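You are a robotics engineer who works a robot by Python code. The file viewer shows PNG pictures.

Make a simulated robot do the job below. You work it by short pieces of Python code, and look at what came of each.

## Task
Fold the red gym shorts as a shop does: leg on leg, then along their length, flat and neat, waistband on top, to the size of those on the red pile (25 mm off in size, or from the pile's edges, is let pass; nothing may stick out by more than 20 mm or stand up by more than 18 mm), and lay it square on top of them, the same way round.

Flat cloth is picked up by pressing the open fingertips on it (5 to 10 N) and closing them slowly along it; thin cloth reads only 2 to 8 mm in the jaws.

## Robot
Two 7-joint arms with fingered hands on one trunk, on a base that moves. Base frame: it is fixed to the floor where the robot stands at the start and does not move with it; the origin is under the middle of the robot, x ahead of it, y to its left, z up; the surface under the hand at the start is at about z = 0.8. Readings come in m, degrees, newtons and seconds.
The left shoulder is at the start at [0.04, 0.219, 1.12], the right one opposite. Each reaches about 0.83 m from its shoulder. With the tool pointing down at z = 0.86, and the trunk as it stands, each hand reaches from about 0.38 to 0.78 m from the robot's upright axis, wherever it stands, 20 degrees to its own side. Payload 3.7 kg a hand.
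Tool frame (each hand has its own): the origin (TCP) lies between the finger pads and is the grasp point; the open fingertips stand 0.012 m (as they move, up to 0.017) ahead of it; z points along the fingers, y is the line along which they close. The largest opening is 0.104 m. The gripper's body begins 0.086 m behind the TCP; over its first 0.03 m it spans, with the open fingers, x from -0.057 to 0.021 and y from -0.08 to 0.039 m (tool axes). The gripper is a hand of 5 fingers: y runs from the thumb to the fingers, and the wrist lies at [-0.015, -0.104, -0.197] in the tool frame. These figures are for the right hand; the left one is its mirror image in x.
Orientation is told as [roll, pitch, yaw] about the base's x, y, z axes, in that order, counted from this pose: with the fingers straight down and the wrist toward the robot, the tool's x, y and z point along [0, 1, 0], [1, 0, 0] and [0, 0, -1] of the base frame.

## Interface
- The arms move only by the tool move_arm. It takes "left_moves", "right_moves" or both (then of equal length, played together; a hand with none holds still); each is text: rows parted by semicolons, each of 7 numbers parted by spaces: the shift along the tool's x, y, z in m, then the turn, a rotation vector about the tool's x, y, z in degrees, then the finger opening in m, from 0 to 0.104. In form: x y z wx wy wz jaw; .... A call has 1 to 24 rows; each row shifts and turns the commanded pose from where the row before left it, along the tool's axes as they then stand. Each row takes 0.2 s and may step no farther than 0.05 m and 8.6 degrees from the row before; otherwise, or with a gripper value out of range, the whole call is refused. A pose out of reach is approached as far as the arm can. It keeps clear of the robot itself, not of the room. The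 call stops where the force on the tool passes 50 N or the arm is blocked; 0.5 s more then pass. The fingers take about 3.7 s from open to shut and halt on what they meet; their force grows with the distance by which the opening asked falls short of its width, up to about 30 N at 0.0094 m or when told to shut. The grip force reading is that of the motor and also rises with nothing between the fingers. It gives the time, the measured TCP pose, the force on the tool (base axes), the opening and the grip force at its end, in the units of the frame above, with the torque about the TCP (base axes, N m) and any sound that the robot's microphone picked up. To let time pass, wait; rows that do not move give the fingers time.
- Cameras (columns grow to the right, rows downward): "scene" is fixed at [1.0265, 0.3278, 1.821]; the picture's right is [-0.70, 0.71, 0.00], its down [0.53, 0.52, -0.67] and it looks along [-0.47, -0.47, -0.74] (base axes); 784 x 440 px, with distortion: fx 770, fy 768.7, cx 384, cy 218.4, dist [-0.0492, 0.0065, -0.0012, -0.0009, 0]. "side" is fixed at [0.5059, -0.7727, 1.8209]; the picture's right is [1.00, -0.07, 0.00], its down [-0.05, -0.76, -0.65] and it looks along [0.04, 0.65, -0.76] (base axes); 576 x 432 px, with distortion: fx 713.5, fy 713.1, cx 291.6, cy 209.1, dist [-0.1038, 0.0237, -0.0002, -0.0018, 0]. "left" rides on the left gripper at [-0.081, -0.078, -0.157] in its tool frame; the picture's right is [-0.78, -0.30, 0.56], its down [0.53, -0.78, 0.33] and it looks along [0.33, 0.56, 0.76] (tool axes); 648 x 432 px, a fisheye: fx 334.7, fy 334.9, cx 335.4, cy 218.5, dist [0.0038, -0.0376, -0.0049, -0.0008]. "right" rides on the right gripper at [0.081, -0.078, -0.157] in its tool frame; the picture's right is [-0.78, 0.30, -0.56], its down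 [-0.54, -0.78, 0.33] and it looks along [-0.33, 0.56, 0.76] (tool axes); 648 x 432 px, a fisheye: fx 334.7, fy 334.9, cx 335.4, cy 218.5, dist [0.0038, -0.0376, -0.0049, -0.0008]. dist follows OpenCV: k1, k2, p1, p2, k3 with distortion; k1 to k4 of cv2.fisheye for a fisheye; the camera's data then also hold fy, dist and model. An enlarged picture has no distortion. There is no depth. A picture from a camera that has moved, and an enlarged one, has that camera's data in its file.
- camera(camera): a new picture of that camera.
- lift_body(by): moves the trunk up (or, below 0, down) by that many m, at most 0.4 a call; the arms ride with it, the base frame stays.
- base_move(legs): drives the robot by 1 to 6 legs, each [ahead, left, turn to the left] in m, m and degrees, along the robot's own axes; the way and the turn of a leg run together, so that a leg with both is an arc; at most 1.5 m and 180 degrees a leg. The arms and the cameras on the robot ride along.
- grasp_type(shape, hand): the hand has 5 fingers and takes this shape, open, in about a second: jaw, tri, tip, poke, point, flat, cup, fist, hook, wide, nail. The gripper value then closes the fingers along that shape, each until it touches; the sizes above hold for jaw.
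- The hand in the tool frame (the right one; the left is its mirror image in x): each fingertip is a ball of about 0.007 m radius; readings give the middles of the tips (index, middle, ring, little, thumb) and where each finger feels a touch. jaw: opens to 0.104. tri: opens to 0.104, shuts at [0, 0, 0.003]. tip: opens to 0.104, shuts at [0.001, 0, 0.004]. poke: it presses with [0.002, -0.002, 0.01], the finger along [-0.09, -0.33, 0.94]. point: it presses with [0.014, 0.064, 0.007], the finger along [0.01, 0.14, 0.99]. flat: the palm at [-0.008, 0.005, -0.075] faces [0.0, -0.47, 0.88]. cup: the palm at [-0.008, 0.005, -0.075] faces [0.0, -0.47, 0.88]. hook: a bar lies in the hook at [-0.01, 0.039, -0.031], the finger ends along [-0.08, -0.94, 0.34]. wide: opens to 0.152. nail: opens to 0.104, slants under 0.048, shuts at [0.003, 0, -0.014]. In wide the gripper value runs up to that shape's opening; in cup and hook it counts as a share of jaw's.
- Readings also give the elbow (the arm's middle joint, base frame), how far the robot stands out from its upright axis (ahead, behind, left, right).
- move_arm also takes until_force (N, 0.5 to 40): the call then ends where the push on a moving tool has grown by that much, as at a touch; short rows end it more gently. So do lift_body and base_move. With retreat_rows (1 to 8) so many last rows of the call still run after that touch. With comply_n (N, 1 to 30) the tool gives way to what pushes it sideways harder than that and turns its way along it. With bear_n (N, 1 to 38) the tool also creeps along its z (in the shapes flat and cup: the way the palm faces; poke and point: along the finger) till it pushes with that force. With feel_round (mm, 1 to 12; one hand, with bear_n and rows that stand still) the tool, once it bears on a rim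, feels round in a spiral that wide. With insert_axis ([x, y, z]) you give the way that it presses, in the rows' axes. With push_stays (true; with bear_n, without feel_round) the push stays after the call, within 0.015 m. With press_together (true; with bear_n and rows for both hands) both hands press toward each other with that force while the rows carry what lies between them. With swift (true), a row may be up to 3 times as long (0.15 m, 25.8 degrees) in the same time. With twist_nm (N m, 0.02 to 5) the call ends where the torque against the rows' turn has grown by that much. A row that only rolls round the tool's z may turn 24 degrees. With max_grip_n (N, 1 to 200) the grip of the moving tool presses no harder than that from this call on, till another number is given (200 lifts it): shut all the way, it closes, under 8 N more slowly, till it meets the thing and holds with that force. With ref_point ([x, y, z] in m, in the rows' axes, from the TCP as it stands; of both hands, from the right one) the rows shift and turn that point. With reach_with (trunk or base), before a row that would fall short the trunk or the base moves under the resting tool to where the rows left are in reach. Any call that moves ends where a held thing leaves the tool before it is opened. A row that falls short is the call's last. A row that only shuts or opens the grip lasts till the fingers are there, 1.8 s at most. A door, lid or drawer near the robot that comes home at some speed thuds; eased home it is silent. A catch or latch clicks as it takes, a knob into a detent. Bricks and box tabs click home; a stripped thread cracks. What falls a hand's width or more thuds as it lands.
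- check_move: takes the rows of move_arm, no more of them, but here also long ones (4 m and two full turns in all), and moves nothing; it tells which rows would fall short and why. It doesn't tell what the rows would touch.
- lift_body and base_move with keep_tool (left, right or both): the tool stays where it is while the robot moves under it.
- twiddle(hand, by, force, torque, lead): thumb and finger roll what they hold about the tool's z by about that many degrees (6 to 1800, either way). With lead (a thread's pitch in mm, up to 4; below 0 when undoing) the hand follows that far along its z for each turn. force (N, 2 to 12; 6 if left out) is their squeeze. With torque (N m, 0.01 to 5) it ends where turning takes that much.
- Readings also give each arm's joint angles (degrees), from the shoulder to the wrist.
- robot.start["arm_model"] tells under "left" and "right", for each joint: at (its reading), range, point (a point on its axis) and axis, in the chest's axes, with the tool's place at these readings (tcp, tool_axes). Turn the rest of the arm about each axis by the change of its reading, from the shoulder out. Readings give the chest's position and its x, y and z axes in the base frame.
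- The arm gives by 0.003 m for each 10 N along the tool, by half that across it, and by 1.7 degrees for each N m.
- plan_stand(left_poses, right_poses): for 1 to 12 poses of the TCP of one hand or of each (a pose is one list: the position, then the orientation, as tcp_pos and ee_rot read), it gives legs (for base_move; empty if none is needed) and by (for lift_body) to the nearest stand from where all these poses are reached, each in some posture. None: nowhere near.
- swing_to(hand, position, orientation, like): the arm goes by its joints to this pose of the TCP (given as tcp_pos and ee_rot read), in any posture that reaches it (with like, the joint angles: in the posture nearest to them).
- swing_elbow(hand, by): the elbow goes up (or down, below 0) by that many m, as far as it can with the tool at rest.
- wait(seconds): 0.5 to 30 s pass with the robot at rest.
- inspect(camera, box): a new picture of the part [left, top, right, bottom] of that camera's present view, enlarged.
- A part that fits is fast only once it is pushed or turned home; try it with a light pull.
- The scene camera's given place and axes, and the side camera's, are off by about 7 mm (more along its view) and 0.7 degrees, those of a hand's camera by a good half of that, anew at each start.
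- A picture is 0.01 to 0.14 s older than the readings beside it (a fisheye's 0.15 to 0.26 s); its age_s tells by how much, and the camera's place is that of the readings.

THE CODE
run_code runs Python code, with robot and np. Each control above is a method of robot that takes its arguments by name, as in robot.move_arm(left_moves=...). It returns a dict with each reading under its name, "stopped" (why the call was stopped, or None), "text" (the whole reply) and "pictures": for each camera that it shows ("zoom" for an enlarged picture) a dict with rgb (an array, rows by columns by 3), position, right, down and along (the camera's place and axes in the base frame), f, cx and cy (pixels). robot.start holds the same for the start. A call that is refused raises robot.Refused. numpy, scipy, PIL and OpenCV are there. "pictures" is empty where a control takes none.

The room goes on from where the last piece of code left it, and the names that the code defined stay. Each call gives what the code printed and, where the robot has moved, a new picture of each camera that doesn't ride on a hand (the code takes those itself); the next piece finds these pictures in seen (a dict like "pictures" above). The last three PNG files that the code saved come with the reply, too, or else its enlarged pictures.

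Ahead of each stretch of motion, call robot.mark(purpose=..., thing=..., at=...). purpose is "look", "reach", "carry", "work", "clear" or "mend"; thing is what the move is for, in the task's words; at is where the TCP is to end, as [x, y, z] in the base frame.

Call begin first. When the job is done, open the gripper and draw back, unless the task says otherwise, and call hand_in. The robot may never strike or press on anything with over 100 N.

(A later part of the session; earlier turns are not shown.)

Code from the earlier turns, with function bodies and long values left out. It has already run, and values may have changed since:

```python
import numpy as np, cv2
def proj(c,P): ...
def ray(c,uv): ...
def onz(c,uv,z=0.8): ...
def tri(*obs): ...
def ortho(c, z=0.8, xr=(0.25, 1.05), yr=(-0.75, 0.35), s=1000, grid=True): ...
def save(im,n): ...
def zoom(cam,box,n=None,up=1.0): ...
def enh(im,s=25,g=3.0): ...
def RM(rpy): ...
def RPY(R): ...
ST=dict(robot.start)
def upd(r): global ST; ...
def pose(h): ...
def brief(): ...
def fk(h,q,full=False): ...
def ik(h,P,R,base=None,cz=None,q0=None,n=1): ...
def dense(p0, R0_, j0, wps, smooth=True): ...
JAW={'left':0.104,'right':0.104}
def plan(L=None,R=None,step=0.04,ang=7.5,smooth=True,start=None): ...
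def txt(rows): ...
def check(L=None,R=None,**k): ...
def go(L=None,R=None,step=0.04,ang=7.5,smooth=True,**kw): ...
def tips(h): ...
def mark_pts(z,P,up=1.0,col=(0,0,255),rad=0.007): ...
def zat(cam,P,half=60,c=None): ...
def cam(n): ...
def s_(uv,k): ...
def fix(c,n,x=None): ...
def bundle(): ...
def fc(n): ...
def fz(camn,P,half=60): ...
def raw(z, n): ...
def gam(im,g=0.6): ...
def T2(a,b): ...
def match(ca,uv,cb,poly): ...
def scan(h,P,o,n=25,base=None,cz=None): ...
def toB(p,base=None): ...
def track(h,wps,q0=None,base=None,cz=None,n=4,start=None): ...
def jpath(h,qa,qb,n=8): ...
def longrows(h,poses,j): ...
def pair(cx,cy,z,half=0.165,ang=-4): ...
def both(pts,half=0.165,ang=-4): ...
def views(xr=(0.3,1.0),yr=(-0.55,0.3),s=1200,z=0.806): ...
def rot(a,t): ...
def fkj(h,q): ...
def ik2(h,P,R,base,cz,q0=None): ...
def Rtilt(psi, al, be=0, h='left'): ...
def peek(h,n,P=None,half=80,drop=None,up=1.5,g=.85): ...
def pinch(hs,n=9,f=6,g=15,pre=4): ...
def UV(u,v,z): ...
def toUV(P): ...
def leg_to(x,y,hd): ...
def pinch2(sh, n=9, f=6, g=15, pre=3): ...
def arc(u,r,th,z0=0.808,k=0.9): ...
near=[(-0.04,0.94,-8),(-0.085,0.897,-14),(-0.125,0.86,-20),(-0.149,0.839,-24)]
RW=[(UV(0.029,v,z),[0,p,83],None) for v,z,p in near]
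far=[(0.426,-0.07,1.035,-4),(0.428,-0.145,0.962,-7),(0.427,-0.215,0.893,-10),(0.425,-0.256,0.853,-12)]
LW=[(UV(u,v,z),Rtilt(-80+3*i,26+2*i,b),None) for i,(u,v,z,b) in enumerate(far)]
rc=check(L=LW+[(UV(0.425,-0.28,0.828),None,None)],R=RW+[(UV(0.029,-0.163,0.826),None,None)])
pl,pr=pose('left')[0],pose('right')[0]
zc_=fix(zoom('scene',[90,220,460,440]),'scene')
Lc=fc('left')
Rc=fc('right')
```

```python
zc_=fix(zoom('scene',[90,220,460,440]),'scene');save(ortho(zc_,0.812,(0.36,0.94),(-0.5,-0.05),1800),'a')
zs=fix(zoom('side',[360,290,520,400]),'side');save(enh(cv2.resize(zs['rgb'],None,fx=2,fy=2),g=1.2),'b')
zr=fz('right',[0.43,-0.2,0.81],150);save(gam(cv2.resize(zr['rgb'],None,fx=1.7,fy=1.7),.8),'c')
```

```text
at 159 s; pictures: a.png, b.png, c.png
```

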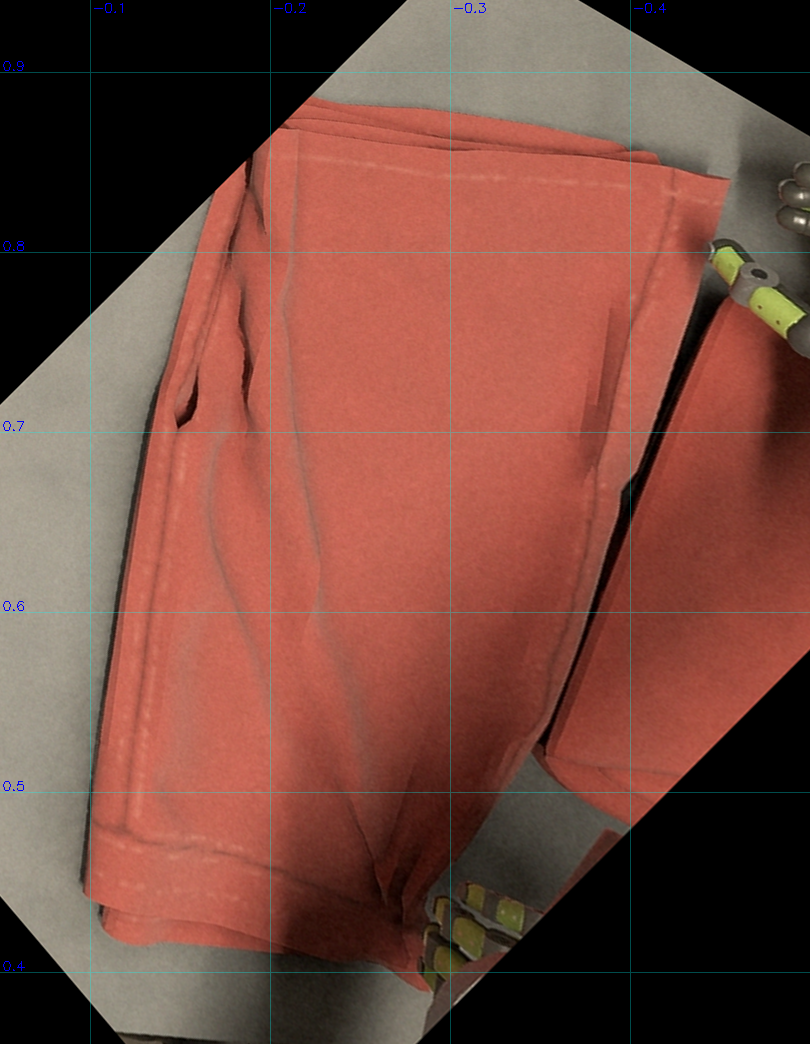

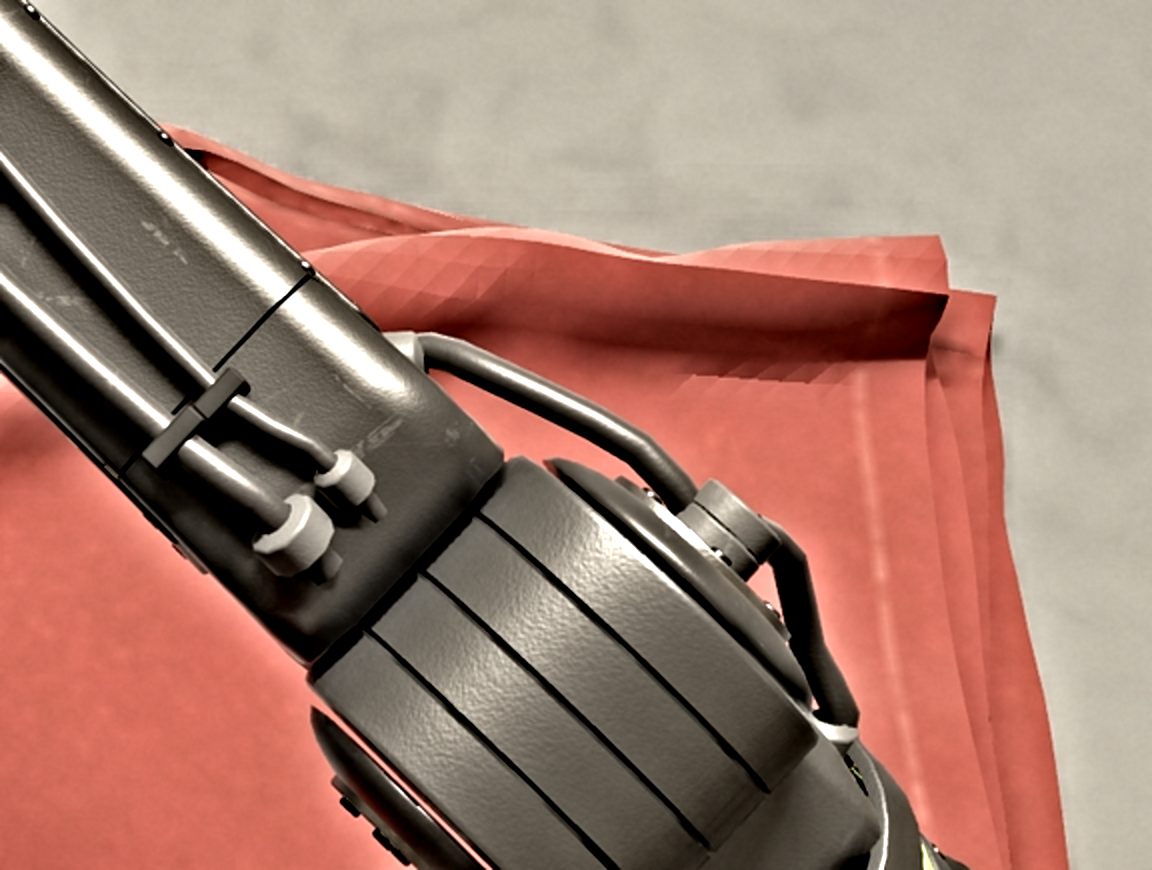

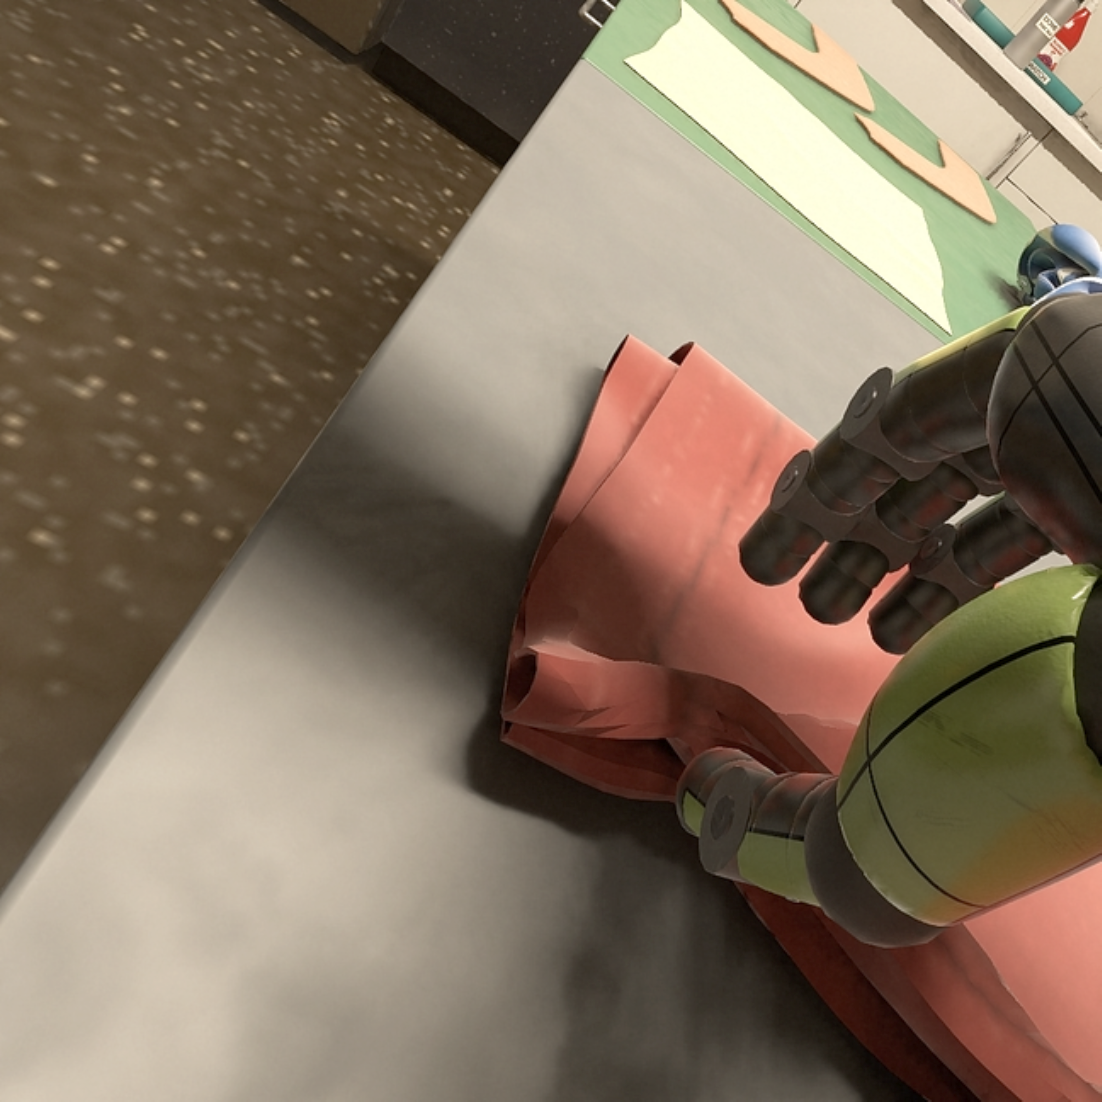

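```python
robot.mark(purpose='reach',thing='ridge on the top leg of the red gym shorts',at=[0.78,-0.21,0.80])
LW=[([0.81,-0.39,0.91],Rtilt(-55,25,0),None),([0.785,-0.225,0.89],[0,-22,-12],None)]
RW=[([0.45,-0.285,0.90],[0,-15,75],None),([0.48,-0.33,0.93],[0,-5,55],None)]
rc=check(L=LW,R=RW)
if 'every row' in rc['text']:
    r=go(L=LW,R=RW,step=0.035,ang=7)
    r=upd(robot.grasp_type(shape='flat',hand='left'));brief();print(ST['left_fingertips'],tips('left').round(3))
    Lc=fc('left');Rc=fc('right');save(gam(np.hstack([Lc['rgb'],Rc['rgb']]),.85),'c')
    zl=fz('left',[0.78,-0.2,0.82],130);save(gam(cv2.resize(zl['rgb'],None,fx=1.5,fy=1.5),.9),'a')
```

```text
9 rows: every row is in reach
left fingertips at the last pose, as now bent (base frame): [[0.807, -0.236, 0.895], [0.811, -0.219, 0.895], [0.813, -0.203, 0.899], [0.814, -0.187, 0.911], [0.763, -0.221, 0.878]]
right fingertips at the last pose, as now bent (base frame): [[0.489, -0.306, 0.928], [0.503, -0.315, 0.928], [0.517, -0.325, 0.931], [0.53, -0.333, 0.944], [0.466, -0.351, 0.924]]
t 163.1 stopped: None base [0.1233, -0.2707, -13.9] chest [0.1274, -0.2725, 1.1291]
left [0.7854, -0.2254, 0.8895] [-0.1, -21.8, -12.0] F [-0.1, 0.0, 0.3] w 0.096 g 0.1 q [59.2, 43.4, -65.0, 99.0, 19.1, -61.4, 62.5]
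right [0.4801, -0.3292, 0.9299] [0.0, -5.1, 55.0] F [0.0, 0.0, 0.2] w 0.0352 g 0.0 q [98.8, 33.5, -101.8, 125.7, 69.6, -42.4, 33.9]
[[-0.0114, 0.0935, -0.022], [0.011, 0.1019, -0.0148], [0.0318, 0.0902, -0.0163], [0.0532, 0.0696, -0.03], [-0.0459, 0.053, -0.0453]] [[ 0.86  -0.253  0.945]
 [ 0.875 -0.233  0.941]
 [ 0.868 -0.21   0.938]
 [ 0.849 -0.184  0.943]
 [ 0.808 -0.277  0.951]]
at 163 s; pictures: scene, side, c.png, a.png
```

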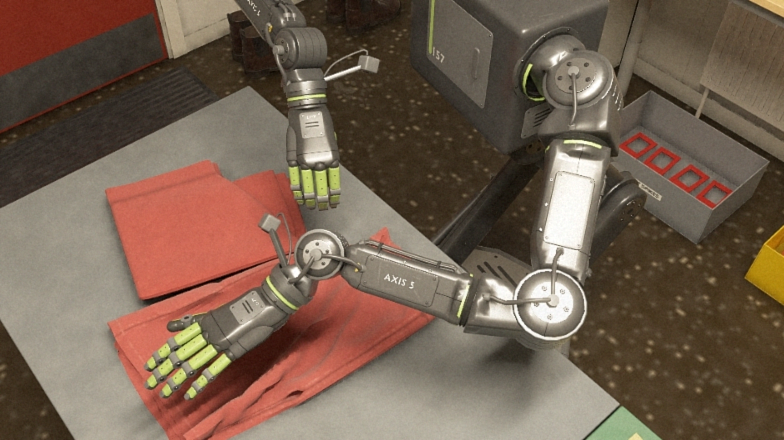

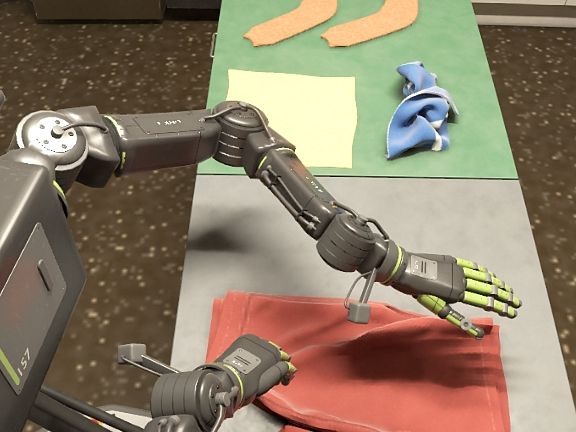

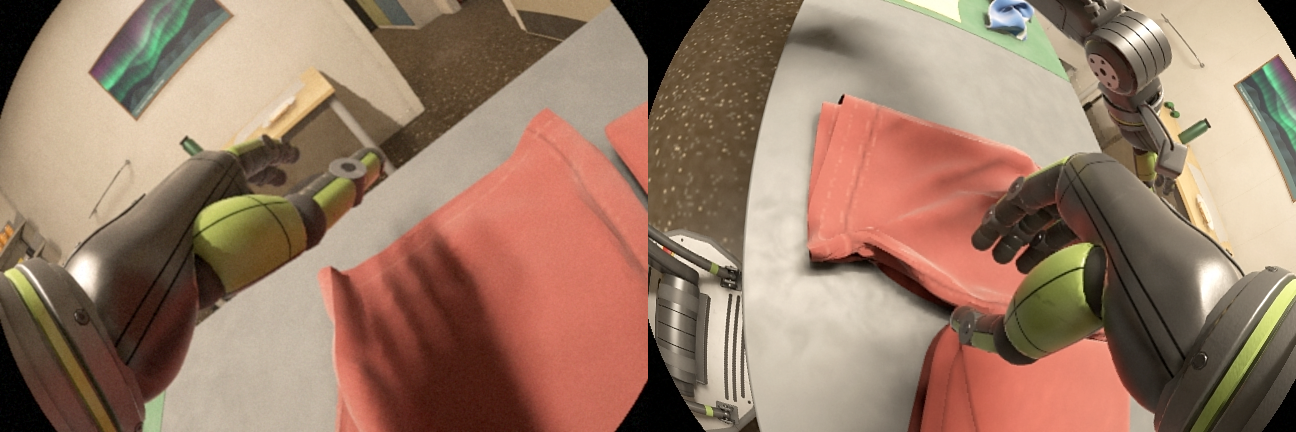

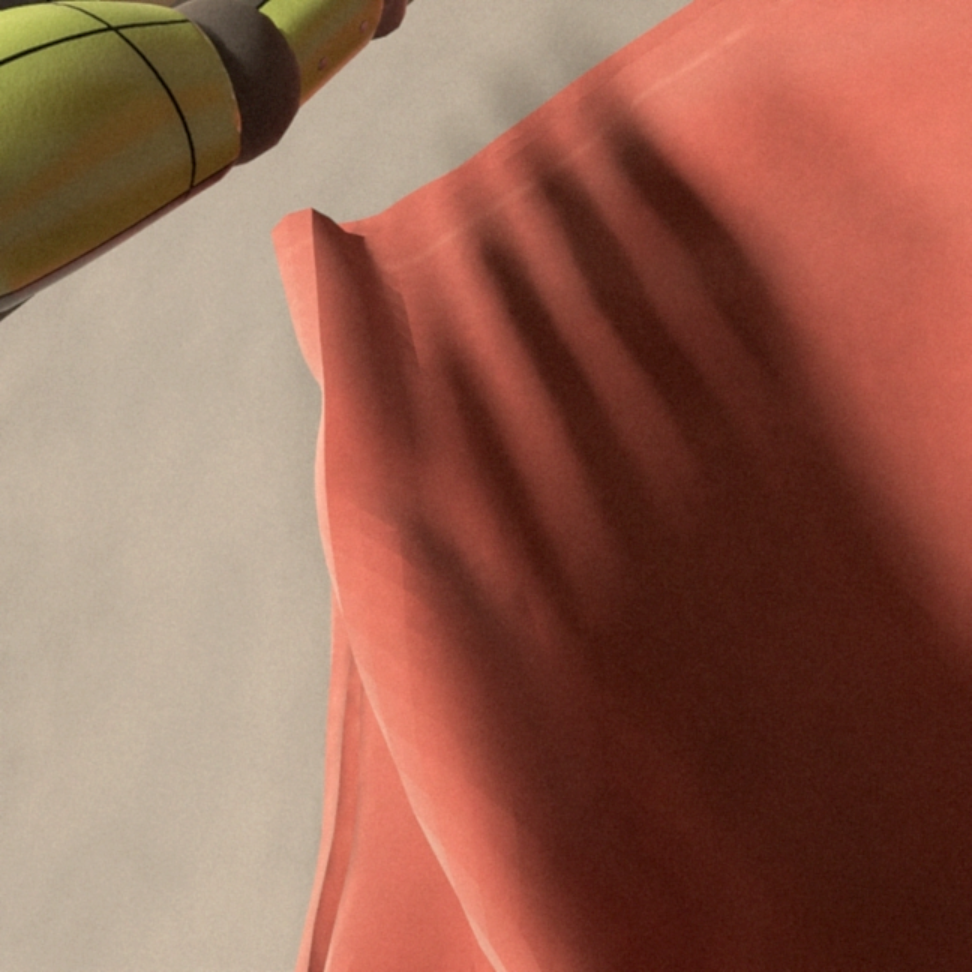

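```python
print('crest hem',tri((zl,s_((312,208),1.5)),(zs,s_((948,295),2))),tri((zl,s_((273,232),1.5)),(zs,s_((940,236),2))),'foot',tri((zl,s_((362,237),1.5)),(zs,s_((928,358),2))))
crest=[s_(u,1.5) for u in[(312,208),(323,390),(325,520),(350,650),(420,820),(495,965)]]
for uv in[(800,275),(660,258),(520,228),(400,234),(320,252)]: print(match(zs,s_(uv,2),zl,crest))
print('outer corner',tri((Lc,(545,109)),(zc_,s_((105,372),1.8))))
print('waist loops',tri((Rc,(842-648,94)),(zc_,s_((1327,318),1.8))),tri((Rc,(822-648,101)),(zc_,s_((1338,272),1.8))))
```

```text
crest hem (array([ 0.8696, -0.2045,  0.8333]), array([0.0005, 0.0005])) (array([ 0.8712, -0.1899,  0.8346]), array([0.0004, 0.0004])) foot (array([ 0.8684, -0.2085,  0.8131]), array([0.0009, 0.0009]))
(array([ 0.8337, -0.2037,  0.8439]), np.float64(0.0))
(array([ 0.8023, -0.199 ,  0.8471]), np.float64(0.0))
(array([ 0.7792, -0.1745,  0.8227]), np.float64(0.0))
(array([ 0.7364, -0.2107,  0.8837]), np.float64(0.0))
(array([ 0.7055, -0.2478,  0.9404]), np.float64(0.0))
outer corner (array([ 0.8438, -0.4391,  0.8308]), array([0.0002, 0.0002]))
waist loops (array([ 0.4442, -0.0955,  0.8147]), array([0.0012, 0.0012])) (array([ 0.4215, -0.109 ,  0.8138]), array([0.0011, 0.0011]))
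at 163 s; pictures: none, as the robot has not moved
```

```python
oF=[0,-28,-25];RF=RM(oF);ft=np.array(ST['left_fingertips'])
def tcp_for(tip,P,R): return np.array(P)-R@ft[tip]
P0=tcp_for(2,[0.85,-0.215,0.848],RF);P1=tcp_for(2,[0.853,-0.185,0.822],RF)
print(P0,P1,(P1+ft@RF.T).round(3),P1+RF@[0.015,-0.104,-0.197],P1+RF@[-0.081,-0.078,-0.157])
JAW['left']=0.096
robot.mark(purpose='work',thing='red gym shorts (smooth the top leg)',at=P1.round(3).tolist())
rc=check(L=[(P0,oF,None),(P1,None,None)])
if 'every row' in rc['text']:
    r=go(L=[(P0,oF,None),(P1,None,None)],step=0.014,ang=4);brief()
    r=upd(robot.move_arm(left_moves=txt([[0,0,0,0,0,0,0.096]]*8),bear_n=12));brief();print(tips('left').round(3))
    zs=fix(zoom('side',[360,260,540,400]),'side');save(enh(cv2.resize(zs['rgb'],None,fx=2,fy=2),g=1.2),'a')
    zc_=fix(zoom('scene',[120,300,360,440]),'scene');save(enh(cv2.resize(zc_['rgb'],None,fx=1.5,fy=1.5),g=1.2),'b')
```

```text
[ 0.77131611 -0.21339652  0.79126162] [ 0.77431611 -0.18339652  0.76526162] [[ 0.835 -0.224  0.829]
 [ 0.854 -0.209  0.826]
 [ 0.853 -0.185  0.822]
 [ 0.84  -0.155  0.824]
 [ 0.778 -0.236  0.83 ]] [ 0.61361157 -0.09190809  0.89037725] [ 0.61086543 -0.19655183  0.86726561]
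4 rows: every row is in reach
left fingertips at the last pose, as now bent (base frame): [[0.835, -0.224, 0.829], [0.854, -0.208, 0.827], [0.852, -0.184, 0.823], [0.84, -0.154, 0.825], [0.778, -0.236, 0.83]]
t 165.6 stopped: None base [0.1233, -0.2707, -13.9] chest [0.1274, -0.2718, 1.1298]
left [0.7739, -0.1833, 0.765] [-0.1, -27.9, -24.6] F [-0.2, -0.2, 0.3] w 0.0 g 0.0 q [41.1, 49.2, -64.3, 89.7, -1.3, -27.3, 69.7]
right [0.48, -0.3286, 0.9299] [0.0, -5.1, 55.0] F [0.2, 0.1, 0.4] w 0.0352 g 0.1 q [98.7, 33.5, -101.9, 125.7, 69.5, -42.4, 33.8]
t 167.7 stopped: None base [0.1233, -0.2707, -13.9] chest [0.1261, -0.2721, 1.1299]
left [0.7747, -0.1831, 0.7431] [-0.7, -27.8, -24.3] F [0.5, 1.9, 11.6] w 0.0 g 0.0 q [38.5, 46.8, -62.5, 85.6, -4.1, -24.4, 70.7]
right [0.4798, -0.3295, 0.9292] [0.0, -5.1, 55.0] F [0.1, 0.0, 0.3] w 0.0352 g 0.1 q [98.6, 33.5, -102.0, 125.5, 69.5, -42.2, 33.6]
[[ 0.838 -0.223  0.809]
 [ 0.856 -0.208  0.809]
 [ 0.857 -0.186  0.81 ]
 [ 0.843 -0.153  0.81 ]
 [ 0.784 -0.229  0.812]]
at 168 s; pictures: scene, side, a.png, b.png
```

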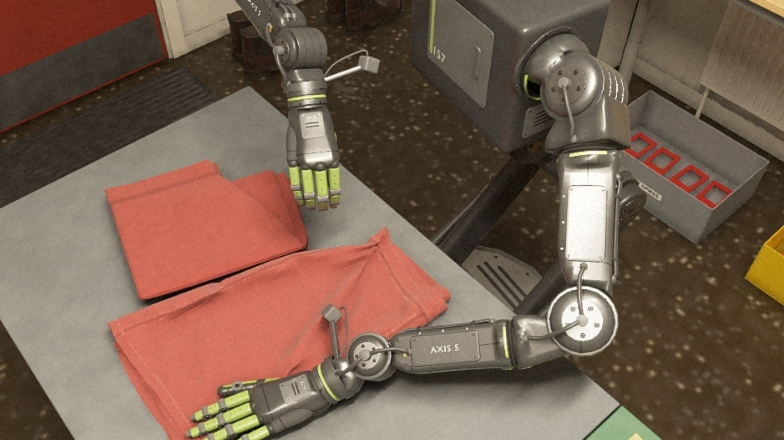

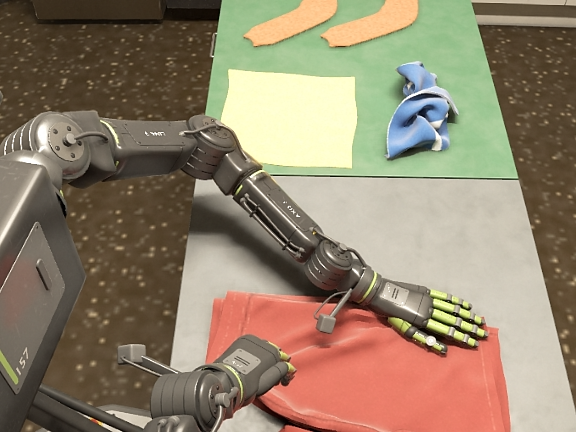

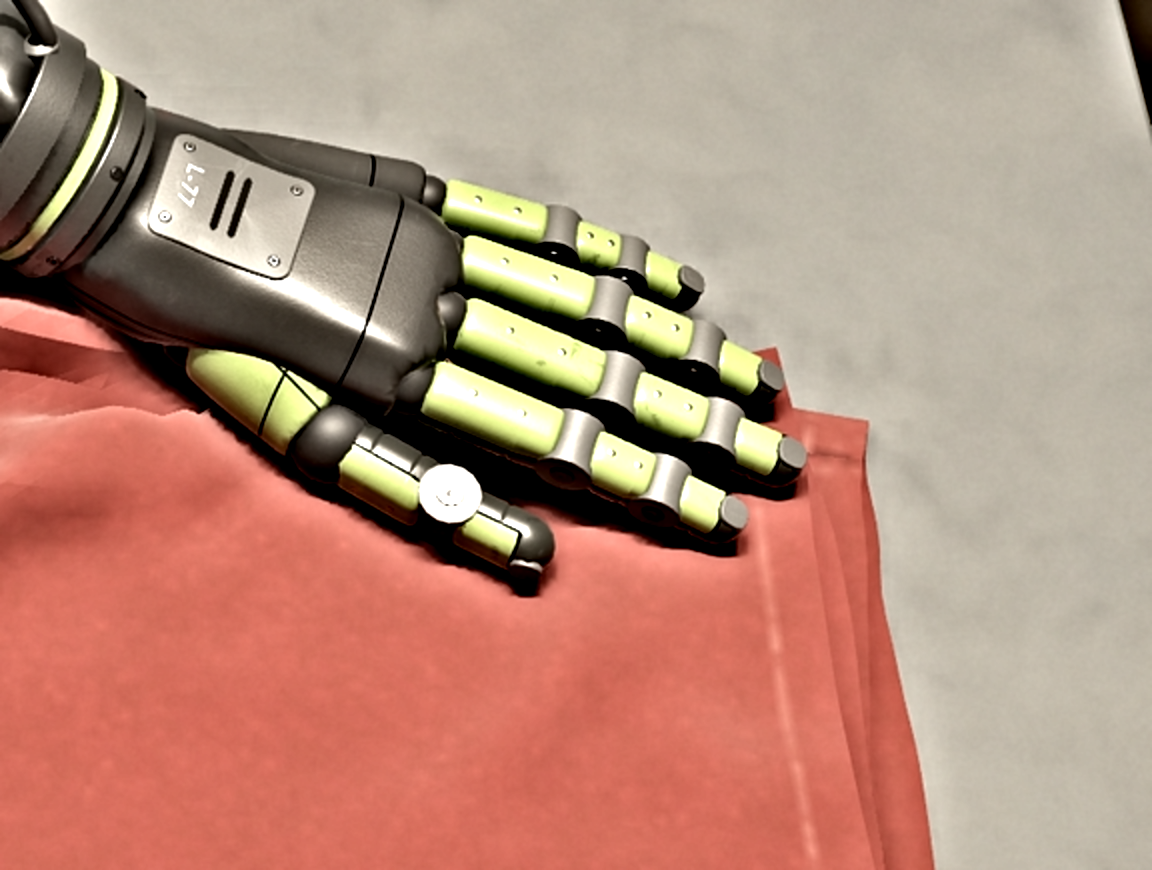

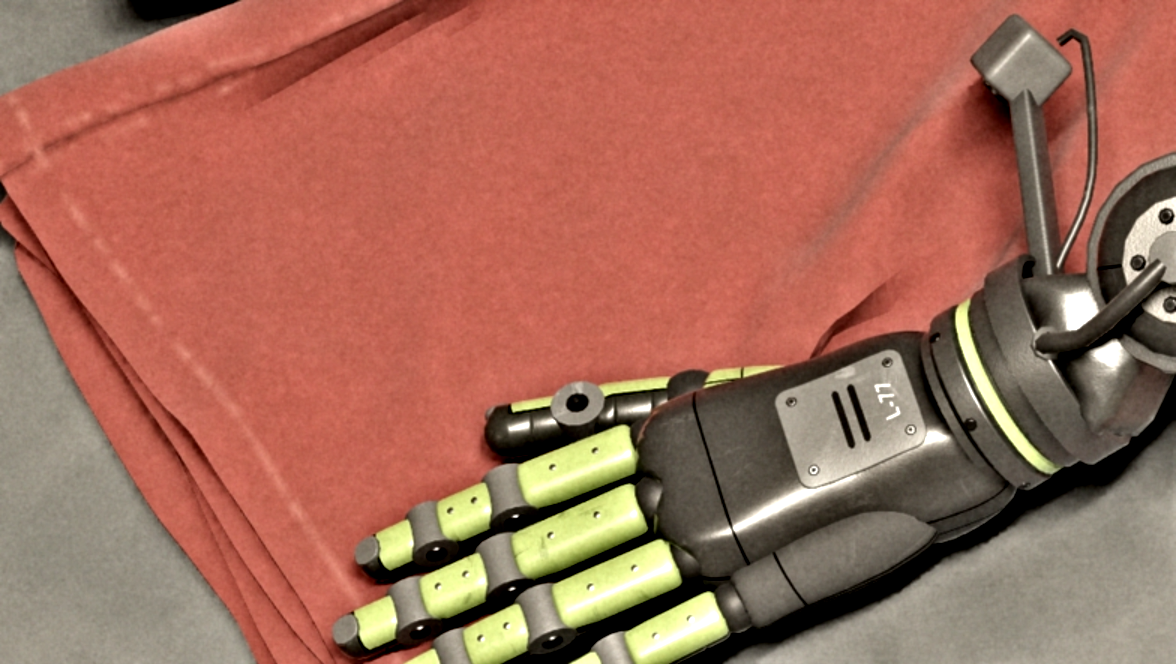

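```python
robot.mark(purpose='clear',thing='top leg of the red gym shorts',at=[0.66,-0.06,0.90])
pl=pose('left')[0]
r=go(L=[(pl+[0,0,0.04],None,None),([0.66,-0.05,0.90],[0,-18,-28],None)],step=0.03,ang=5);brief()
zs=fix(zoom('side',[340,270,520,420]),'side');save(enh(cv2.resize(zs['rgb'],None,fx=2,fy=2),g=1.2),'a')
zc_=fix(zoom('scene',[90,220,460,440]),'scene');save(enh(cv2.resize(zc_['rgb'],None,fx=1.8,fy=1.8),g=1.2),'b')
zl=fz('left',[0.78,-0.2,0.82],120);save(gam(cv2.resize(zl['rgb'],None,fx=1.6,fy=1.6),.9),'c')
```

```text
t 170.1 stopped: None base [0.1233, -0.2707, -13.9] chest [0.1272, -0.2717, 1.1298]
left [0.6585, -0.0511, 0.893] [0.7, -18.3, -28.4] F [-0.1, 0.3, -0.1] w 0.0 g 0.1 q [54.7, 89.1, -71.3, 121.9, 42.9, -27.7, 45.2]
right [0.4808, -0.3293, 0.929] [0.0, -5.1, 54.9] F [0.4, -0.2, 0.4] w 0.0352 g 0.1 q [98.6, 33.6, -102.0, 125.5, 69.5, -42.2, 33.5]
at 170 s; pictures: scene, side, a.png, b.png, c.png
```

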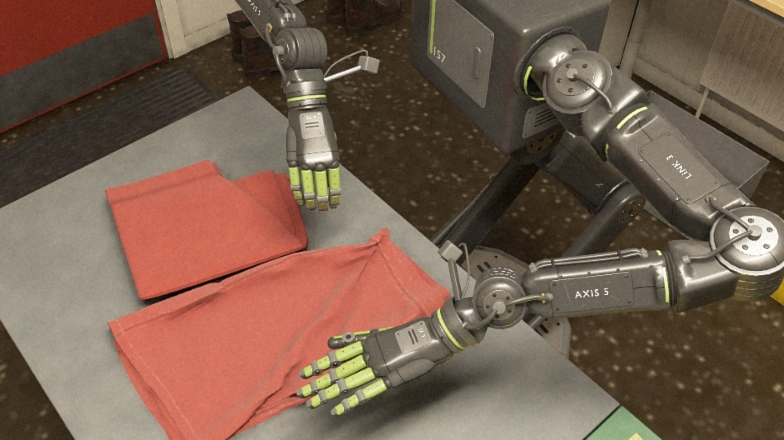

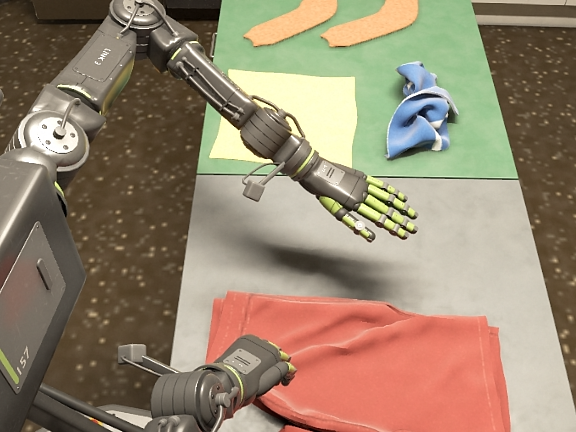

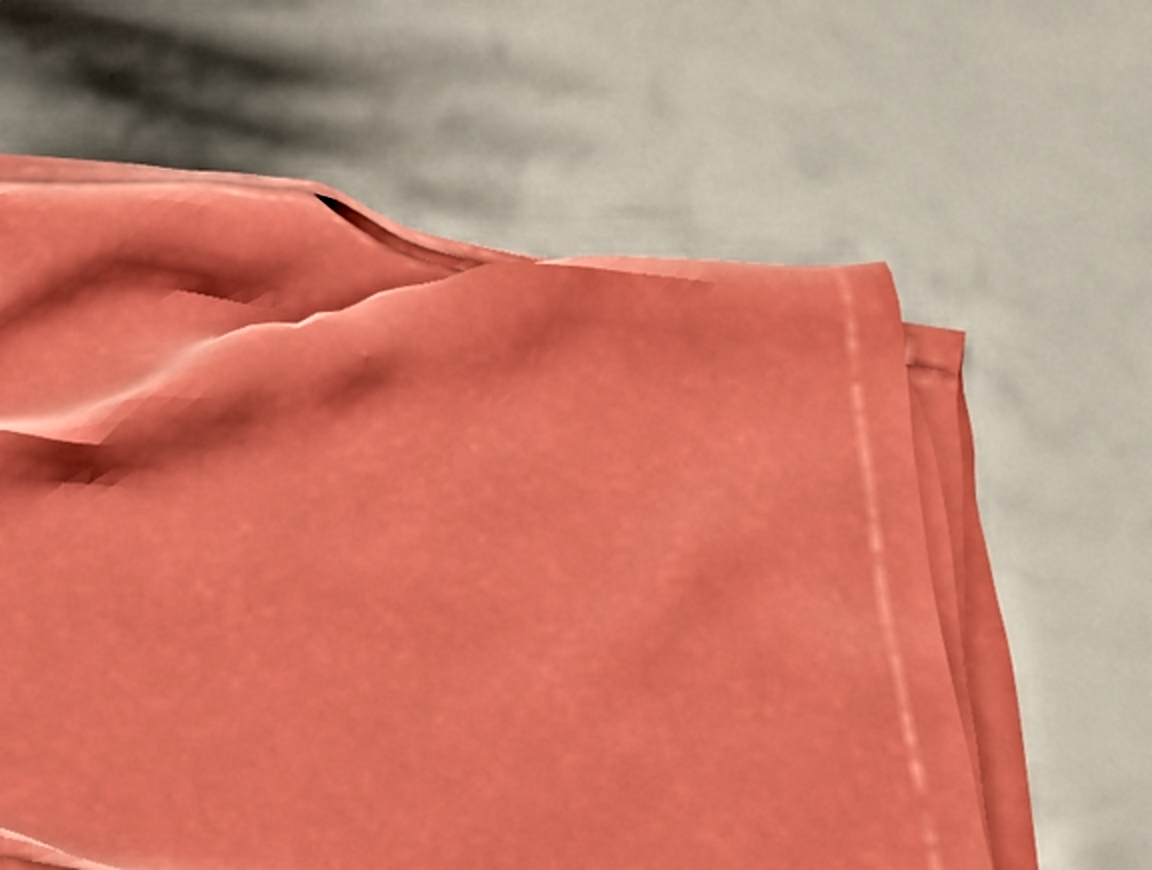

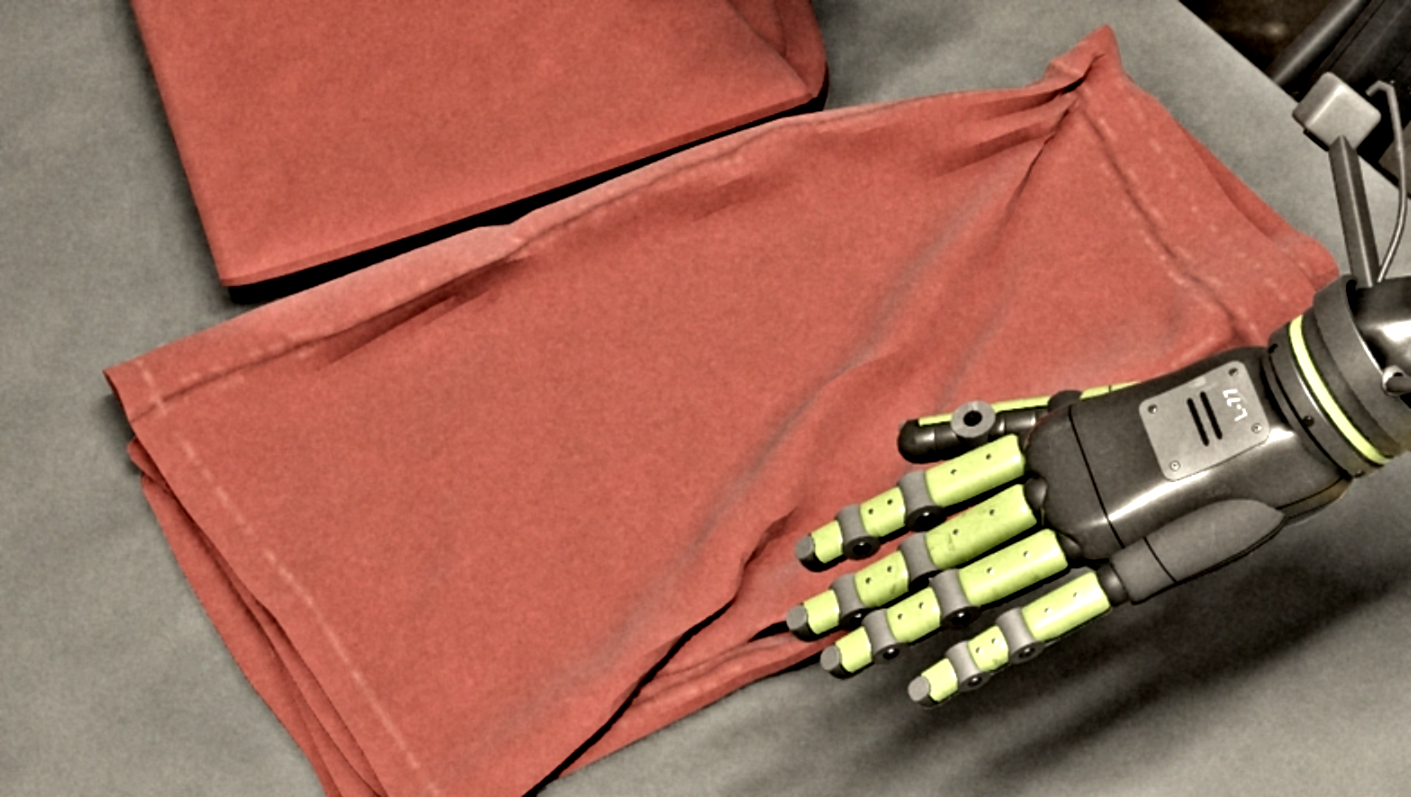

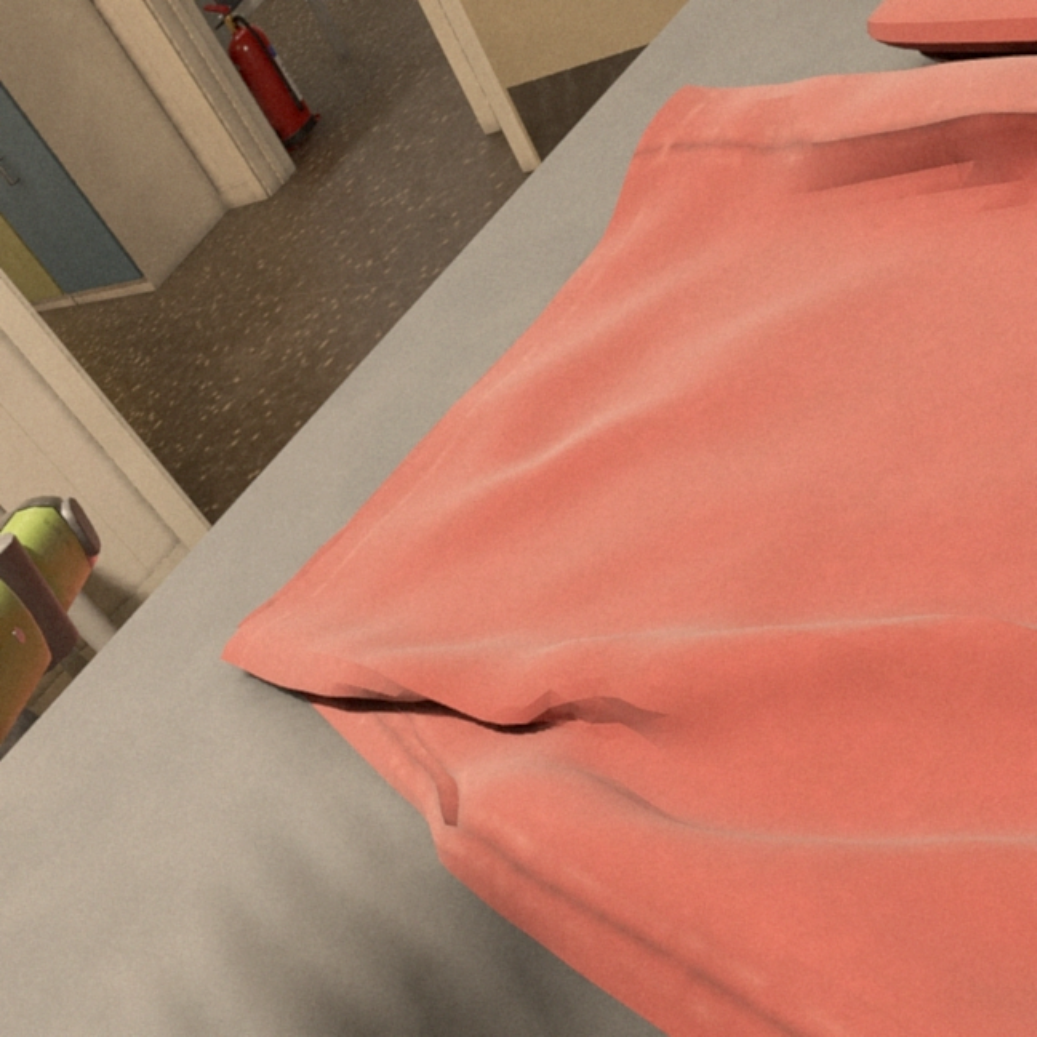

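```python
def Rh(h,psi,lean,pitch):
    # lean: wrist outward (toward the little finger); pitch: fingers forward
    return Rtilt(psi,-lean,pitch,h)
ql=ST['left_joint angles'];qr=ST['right_joint angles']
for base,cz in[((0.07,-0.17,-7),1.13),((0.05,-0.17,-7),1.13),((0.09,-0.17,-7),1.13),((0.22,-0.17,-7),1.13),((0.24,-0.17,-7),1.13),((0.22,-0.17,-7),1.05)]:
    out=[]
    for u,z,p in[(0.02,0.812,10),(0.27,1.06,10),(0.53,0.83,0),(0.53,0.83,-10)]:
        a1=ik2('left',UV(u,-0.025,z),Rh('left',-7-15,10,p),base,cz,ql);a2=ik2('right',UV(u,-0.158,z),Rh('right',-7+15,10,p),base,cz,qr)
        out.append((int(a1[0]),int(a2[0]),int(a1[1][3]),int(a2[1][3])))
    print(base,cz,out,'leg',round(np.hypot(base[0]-.407,base[1]-.142),3))
print(Rh('left',-22,10,10).round(2),Rh('right',8,10,10).round(2))
```

```text
(0.07, -0.17, -7) 1.13 [(0, 0, 137, 134), (0, 0, 86, 83), (119, 125, 12, 12), (138, 144, 12, 12)] leg 0.459
(0.05, -0.17, -7) 1.13 [(0, 0, 134, 130), (0, 0, 80, 77), (135, 142, 12, 12), (154, 160, 12, 12)] leg 0.474
(0.09, -0.17, -7) 1.13 [(0, 0, 140, 137), (0, 0, 91, 89), (103, 108, 12, 12), (123, 128, 12, 12)] leg 0.445
(0.22, -0.17, -7) 1.13 [(68, 62, 140, 140), (0, 0, 121, 120), (5, 7, 12, 12), (28, 30, 12, 12)] leg 0.364
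(0.24, -0.17, -7) 1.13 [(69, 65, 140, 140), (0, 0, 125, 125), (0, 0, 30, 28), (15, 16, 12, 12)] leg 0.354
(0.22, -0.17, -7) 1.05 [(108, 99, 140, 140), (0, 0, 114, 113), (0, 0, 17, 12), (23, 25, 12, 12)] leg 0.364
[[ 0.37  0.92  0.1 ]
 [ 0.91 -0.34 -0.22]
 [-0.17  0.17 -0.97]] [[-0.14  0.98  0.15]
 [ 0.98  0.11  0.19]
 [ 0.17  0.17 -0.97]]
at 170 s; pictures: none, as the robot has not moved
```

```python
b=ST['robot x, y, heading'];t=np.radians(b[2]);fw=np.array([np.cos(t),np.sin(t),0]);lf=np.array([-np.sin(t),np.cos(t),0]);B=np.array([b[0],b[1],0])
def wire(z,up):
    im=cv2.resize(z['rgb'],None,fx=up,fy=up);im=gam(im,.6)
    for a,col in[(0.0,(255,0,0)),(0.05,(0,255,0)),(0.10,(0,128,255)),(0.15,(255,255,0))]:
        P=[B+fw*a+lf*l+[0,0,0.80] for l in(-0.1,0.1)];uv=(proj(z,P)*up).astype(int)
        cv2.line(im,tuple(map(int,uv[0])),tuple(map(int,uv[1])),col,1)
    return im
zr=fz('right',B+[0.05,0,0.8],130);save(wire(zr,1.5),'a')
zc2=fix(zoom('scene',[430,70,650,260]),'scene');save(wire(zc2,1.6),'b')
zl=fz('left',B+[0.05,0,0.8],130);save(wire(zl,1.5),'c')
```

```text
at 170 s; pictures: a.png, b.png, c.png
```

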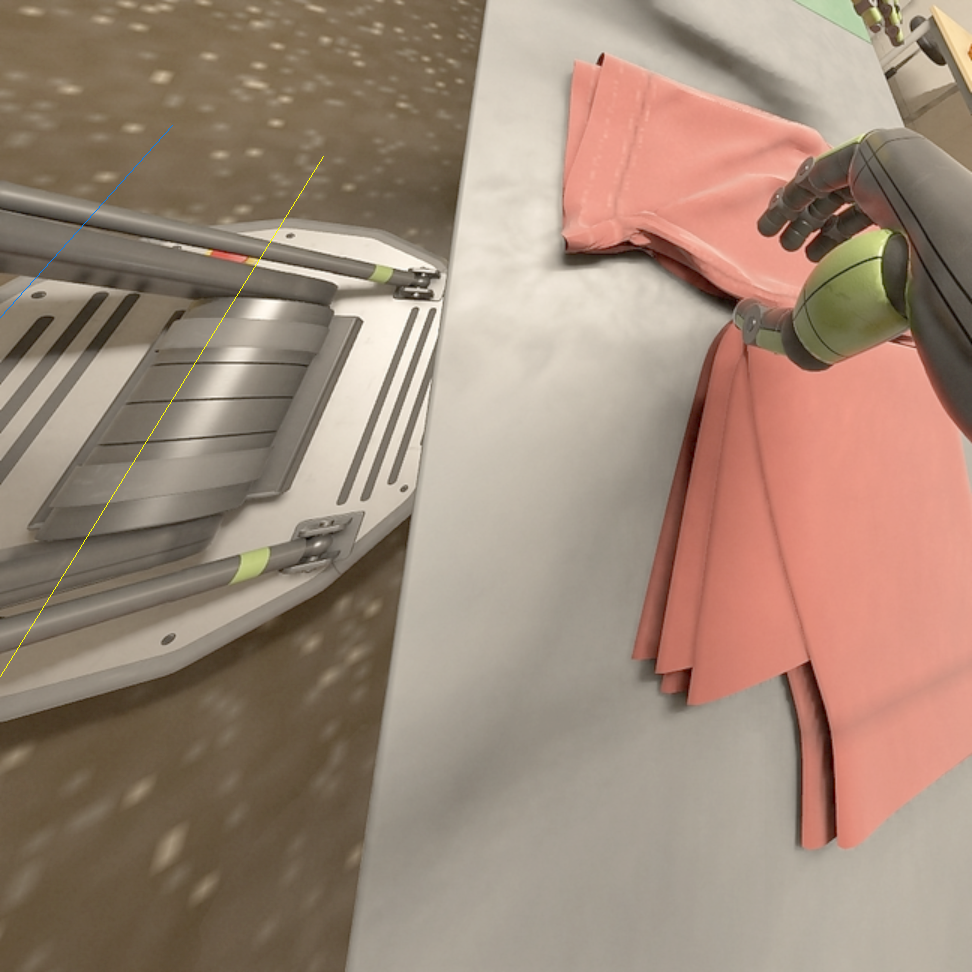

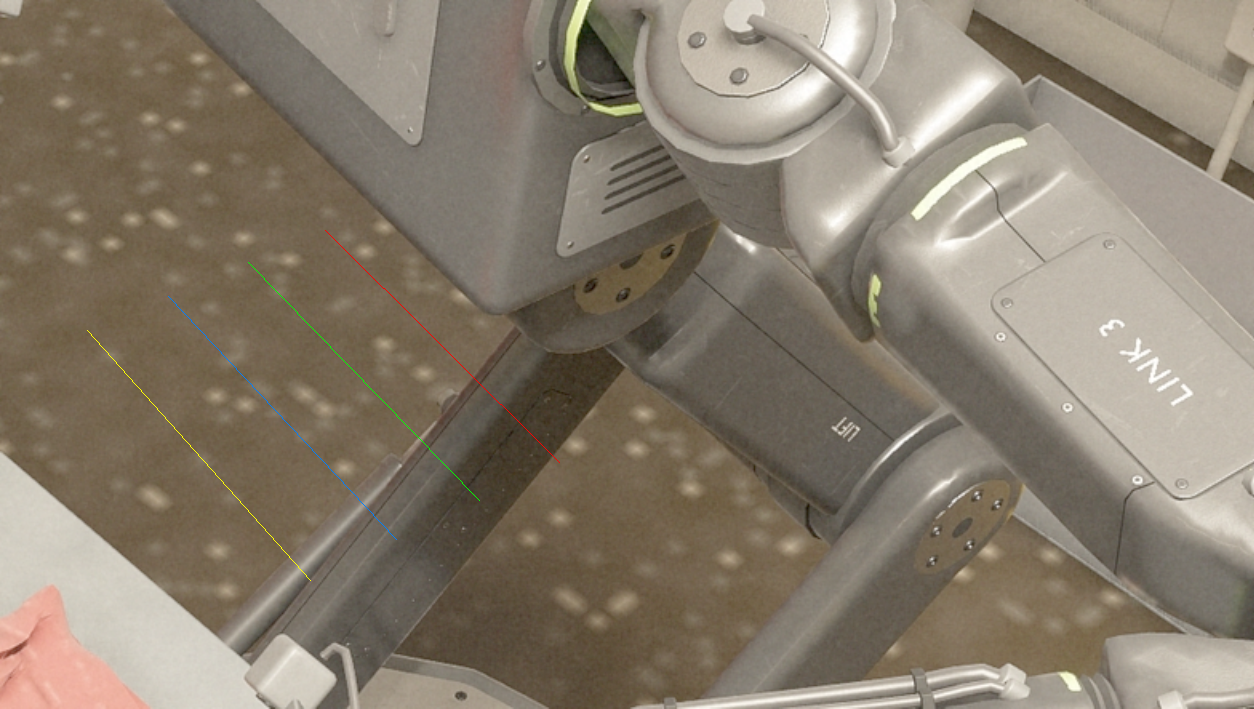

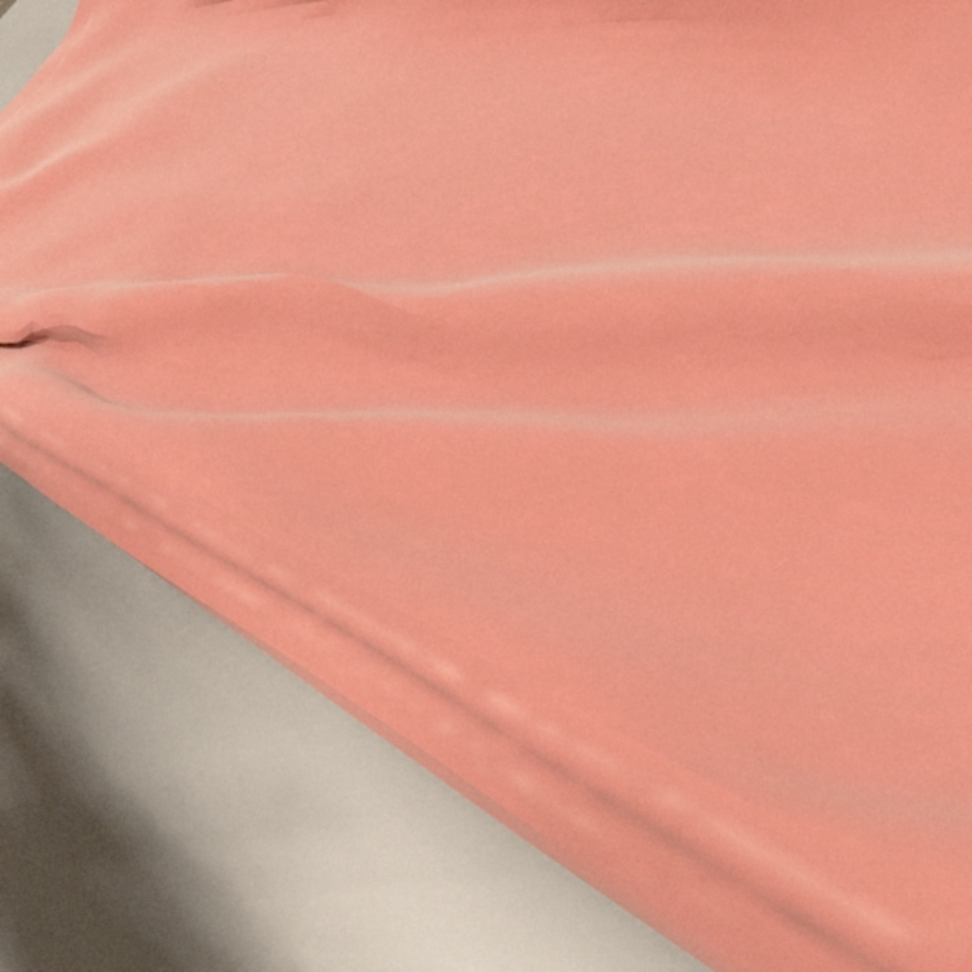

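```python
HL=UV(0.02,-0.028,0.875);HR=UV(0.02,-0.155,0.875)
robot.mark(purpose='reach',thing='waistband of the red gym shorts',at=UV(0.02,-0.155,0.815).round(3).tolist())
r=upd(robot.grasp_type(shape='jaw',hand='left'));JAW['left']=0.104
def drive(x,y,hd,**k):
    loc,dt=leg_to(x,y,hd);a=np.radians(dt)
    if abs(a)>1e-3:
        s=(a/2)/np.sin(a/2);c_,s2=np.cos(-a/2),np.sin(-a/2);loc=s*np.array([c_*loc[0]-s2*loc[1],s2*loc[0]+c_*loc[1]])
    return upd(robot.base_move(legs=[[float(loc[0]),float(loc[1]),float(dt)]],**k))
r=drive(0.065,-0.17,-7);brief()
RLw=Rh('left',-7-16,10,10);RRw=Rh('right',-7+16,10,10)
pr=pose('right')[0]
LW=[([0.52,0.0,0.89],Rh('left',-23,5,12),0.08),(HL,RLw,0.055)];RW=[((pr+HR)/2+[0,-0.02,0],Rh('right',35,5,8),0.045),(HR,RRw,0.055)]
rc=check(L=LW,R=RW)
if 'every row' in rc['text']:
    r=go(L=LW,R=RW,step=0.03,ang=6);brief()
    zl=peek('left','a',UV(0.02,-0.028,0.81),110,0.06);zr=peek('right','b',UV(0.02,-0.155,0.81),110,0.06)
```

```text
t 172.8 stopped: None base [0.0676, -0.1703, -6.9] chest [0.0678, -0.1684, 1.1297]
left [0.5691, 0.1136, 0.893] [0.7, -18.3, -21.5] F [0.0, 0.5, 0.2] w 0.0992 g 0.0 q [54.7, 89.0, -71.3, 121.9, 42.9, -27.8, 45.2]
right [0.4254, -0.1836, 0.9302] [0.0, -4.9, 62.0] F [0.1, 0.5, 0.2] w 0.0352 g 0.0 q [98.8, 33.6, -101.9, 125.5, 70.1, -42.2, 33.1]
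8 rows: every row is in reach
left fingertips at the last pose, as now bent (base frame): [[0.5, -0.152, 0.883], [0.508, -0.137, 0.879], [0.514, -0.122, 0.88], [0.515, -0.102, 0.894], [0.395, -0.105, 0.863]]
right fingertips at the last pose, as now bent (base frame): [[0.457, -0.242, 0.876], [0.461, -0.258, 0.874], [0.463, -0.275, 0.873], [0.465, -0.292, 0.884], [0.409, -0.254, 0.868]]
t 175.4 stopped: None base [0.0677, -0.1704, -6.9] chest [0.0681, -0.1699, 1.13]
left [0.4485, -0.126, 0.8747] [-9.9, -10.0, -21.3] F [-0.1, 0.3, 0.1] w 0.0516 g 0.0 q [52.4, 52.5, -72.9, 142.9, 23.8, -75.0, 75.7]
right [0.433, -0.2523, 0.8749] [10.4, -9.8, 7.1] F [0.2, 0.2, 1.0] w 0.0534 g 0.0 q [75.7, 40.4, -97.3, 139.3, 23.1, -77.1, 95.3]
at 175 s; pictures: scene, side, a.png, b.png
```

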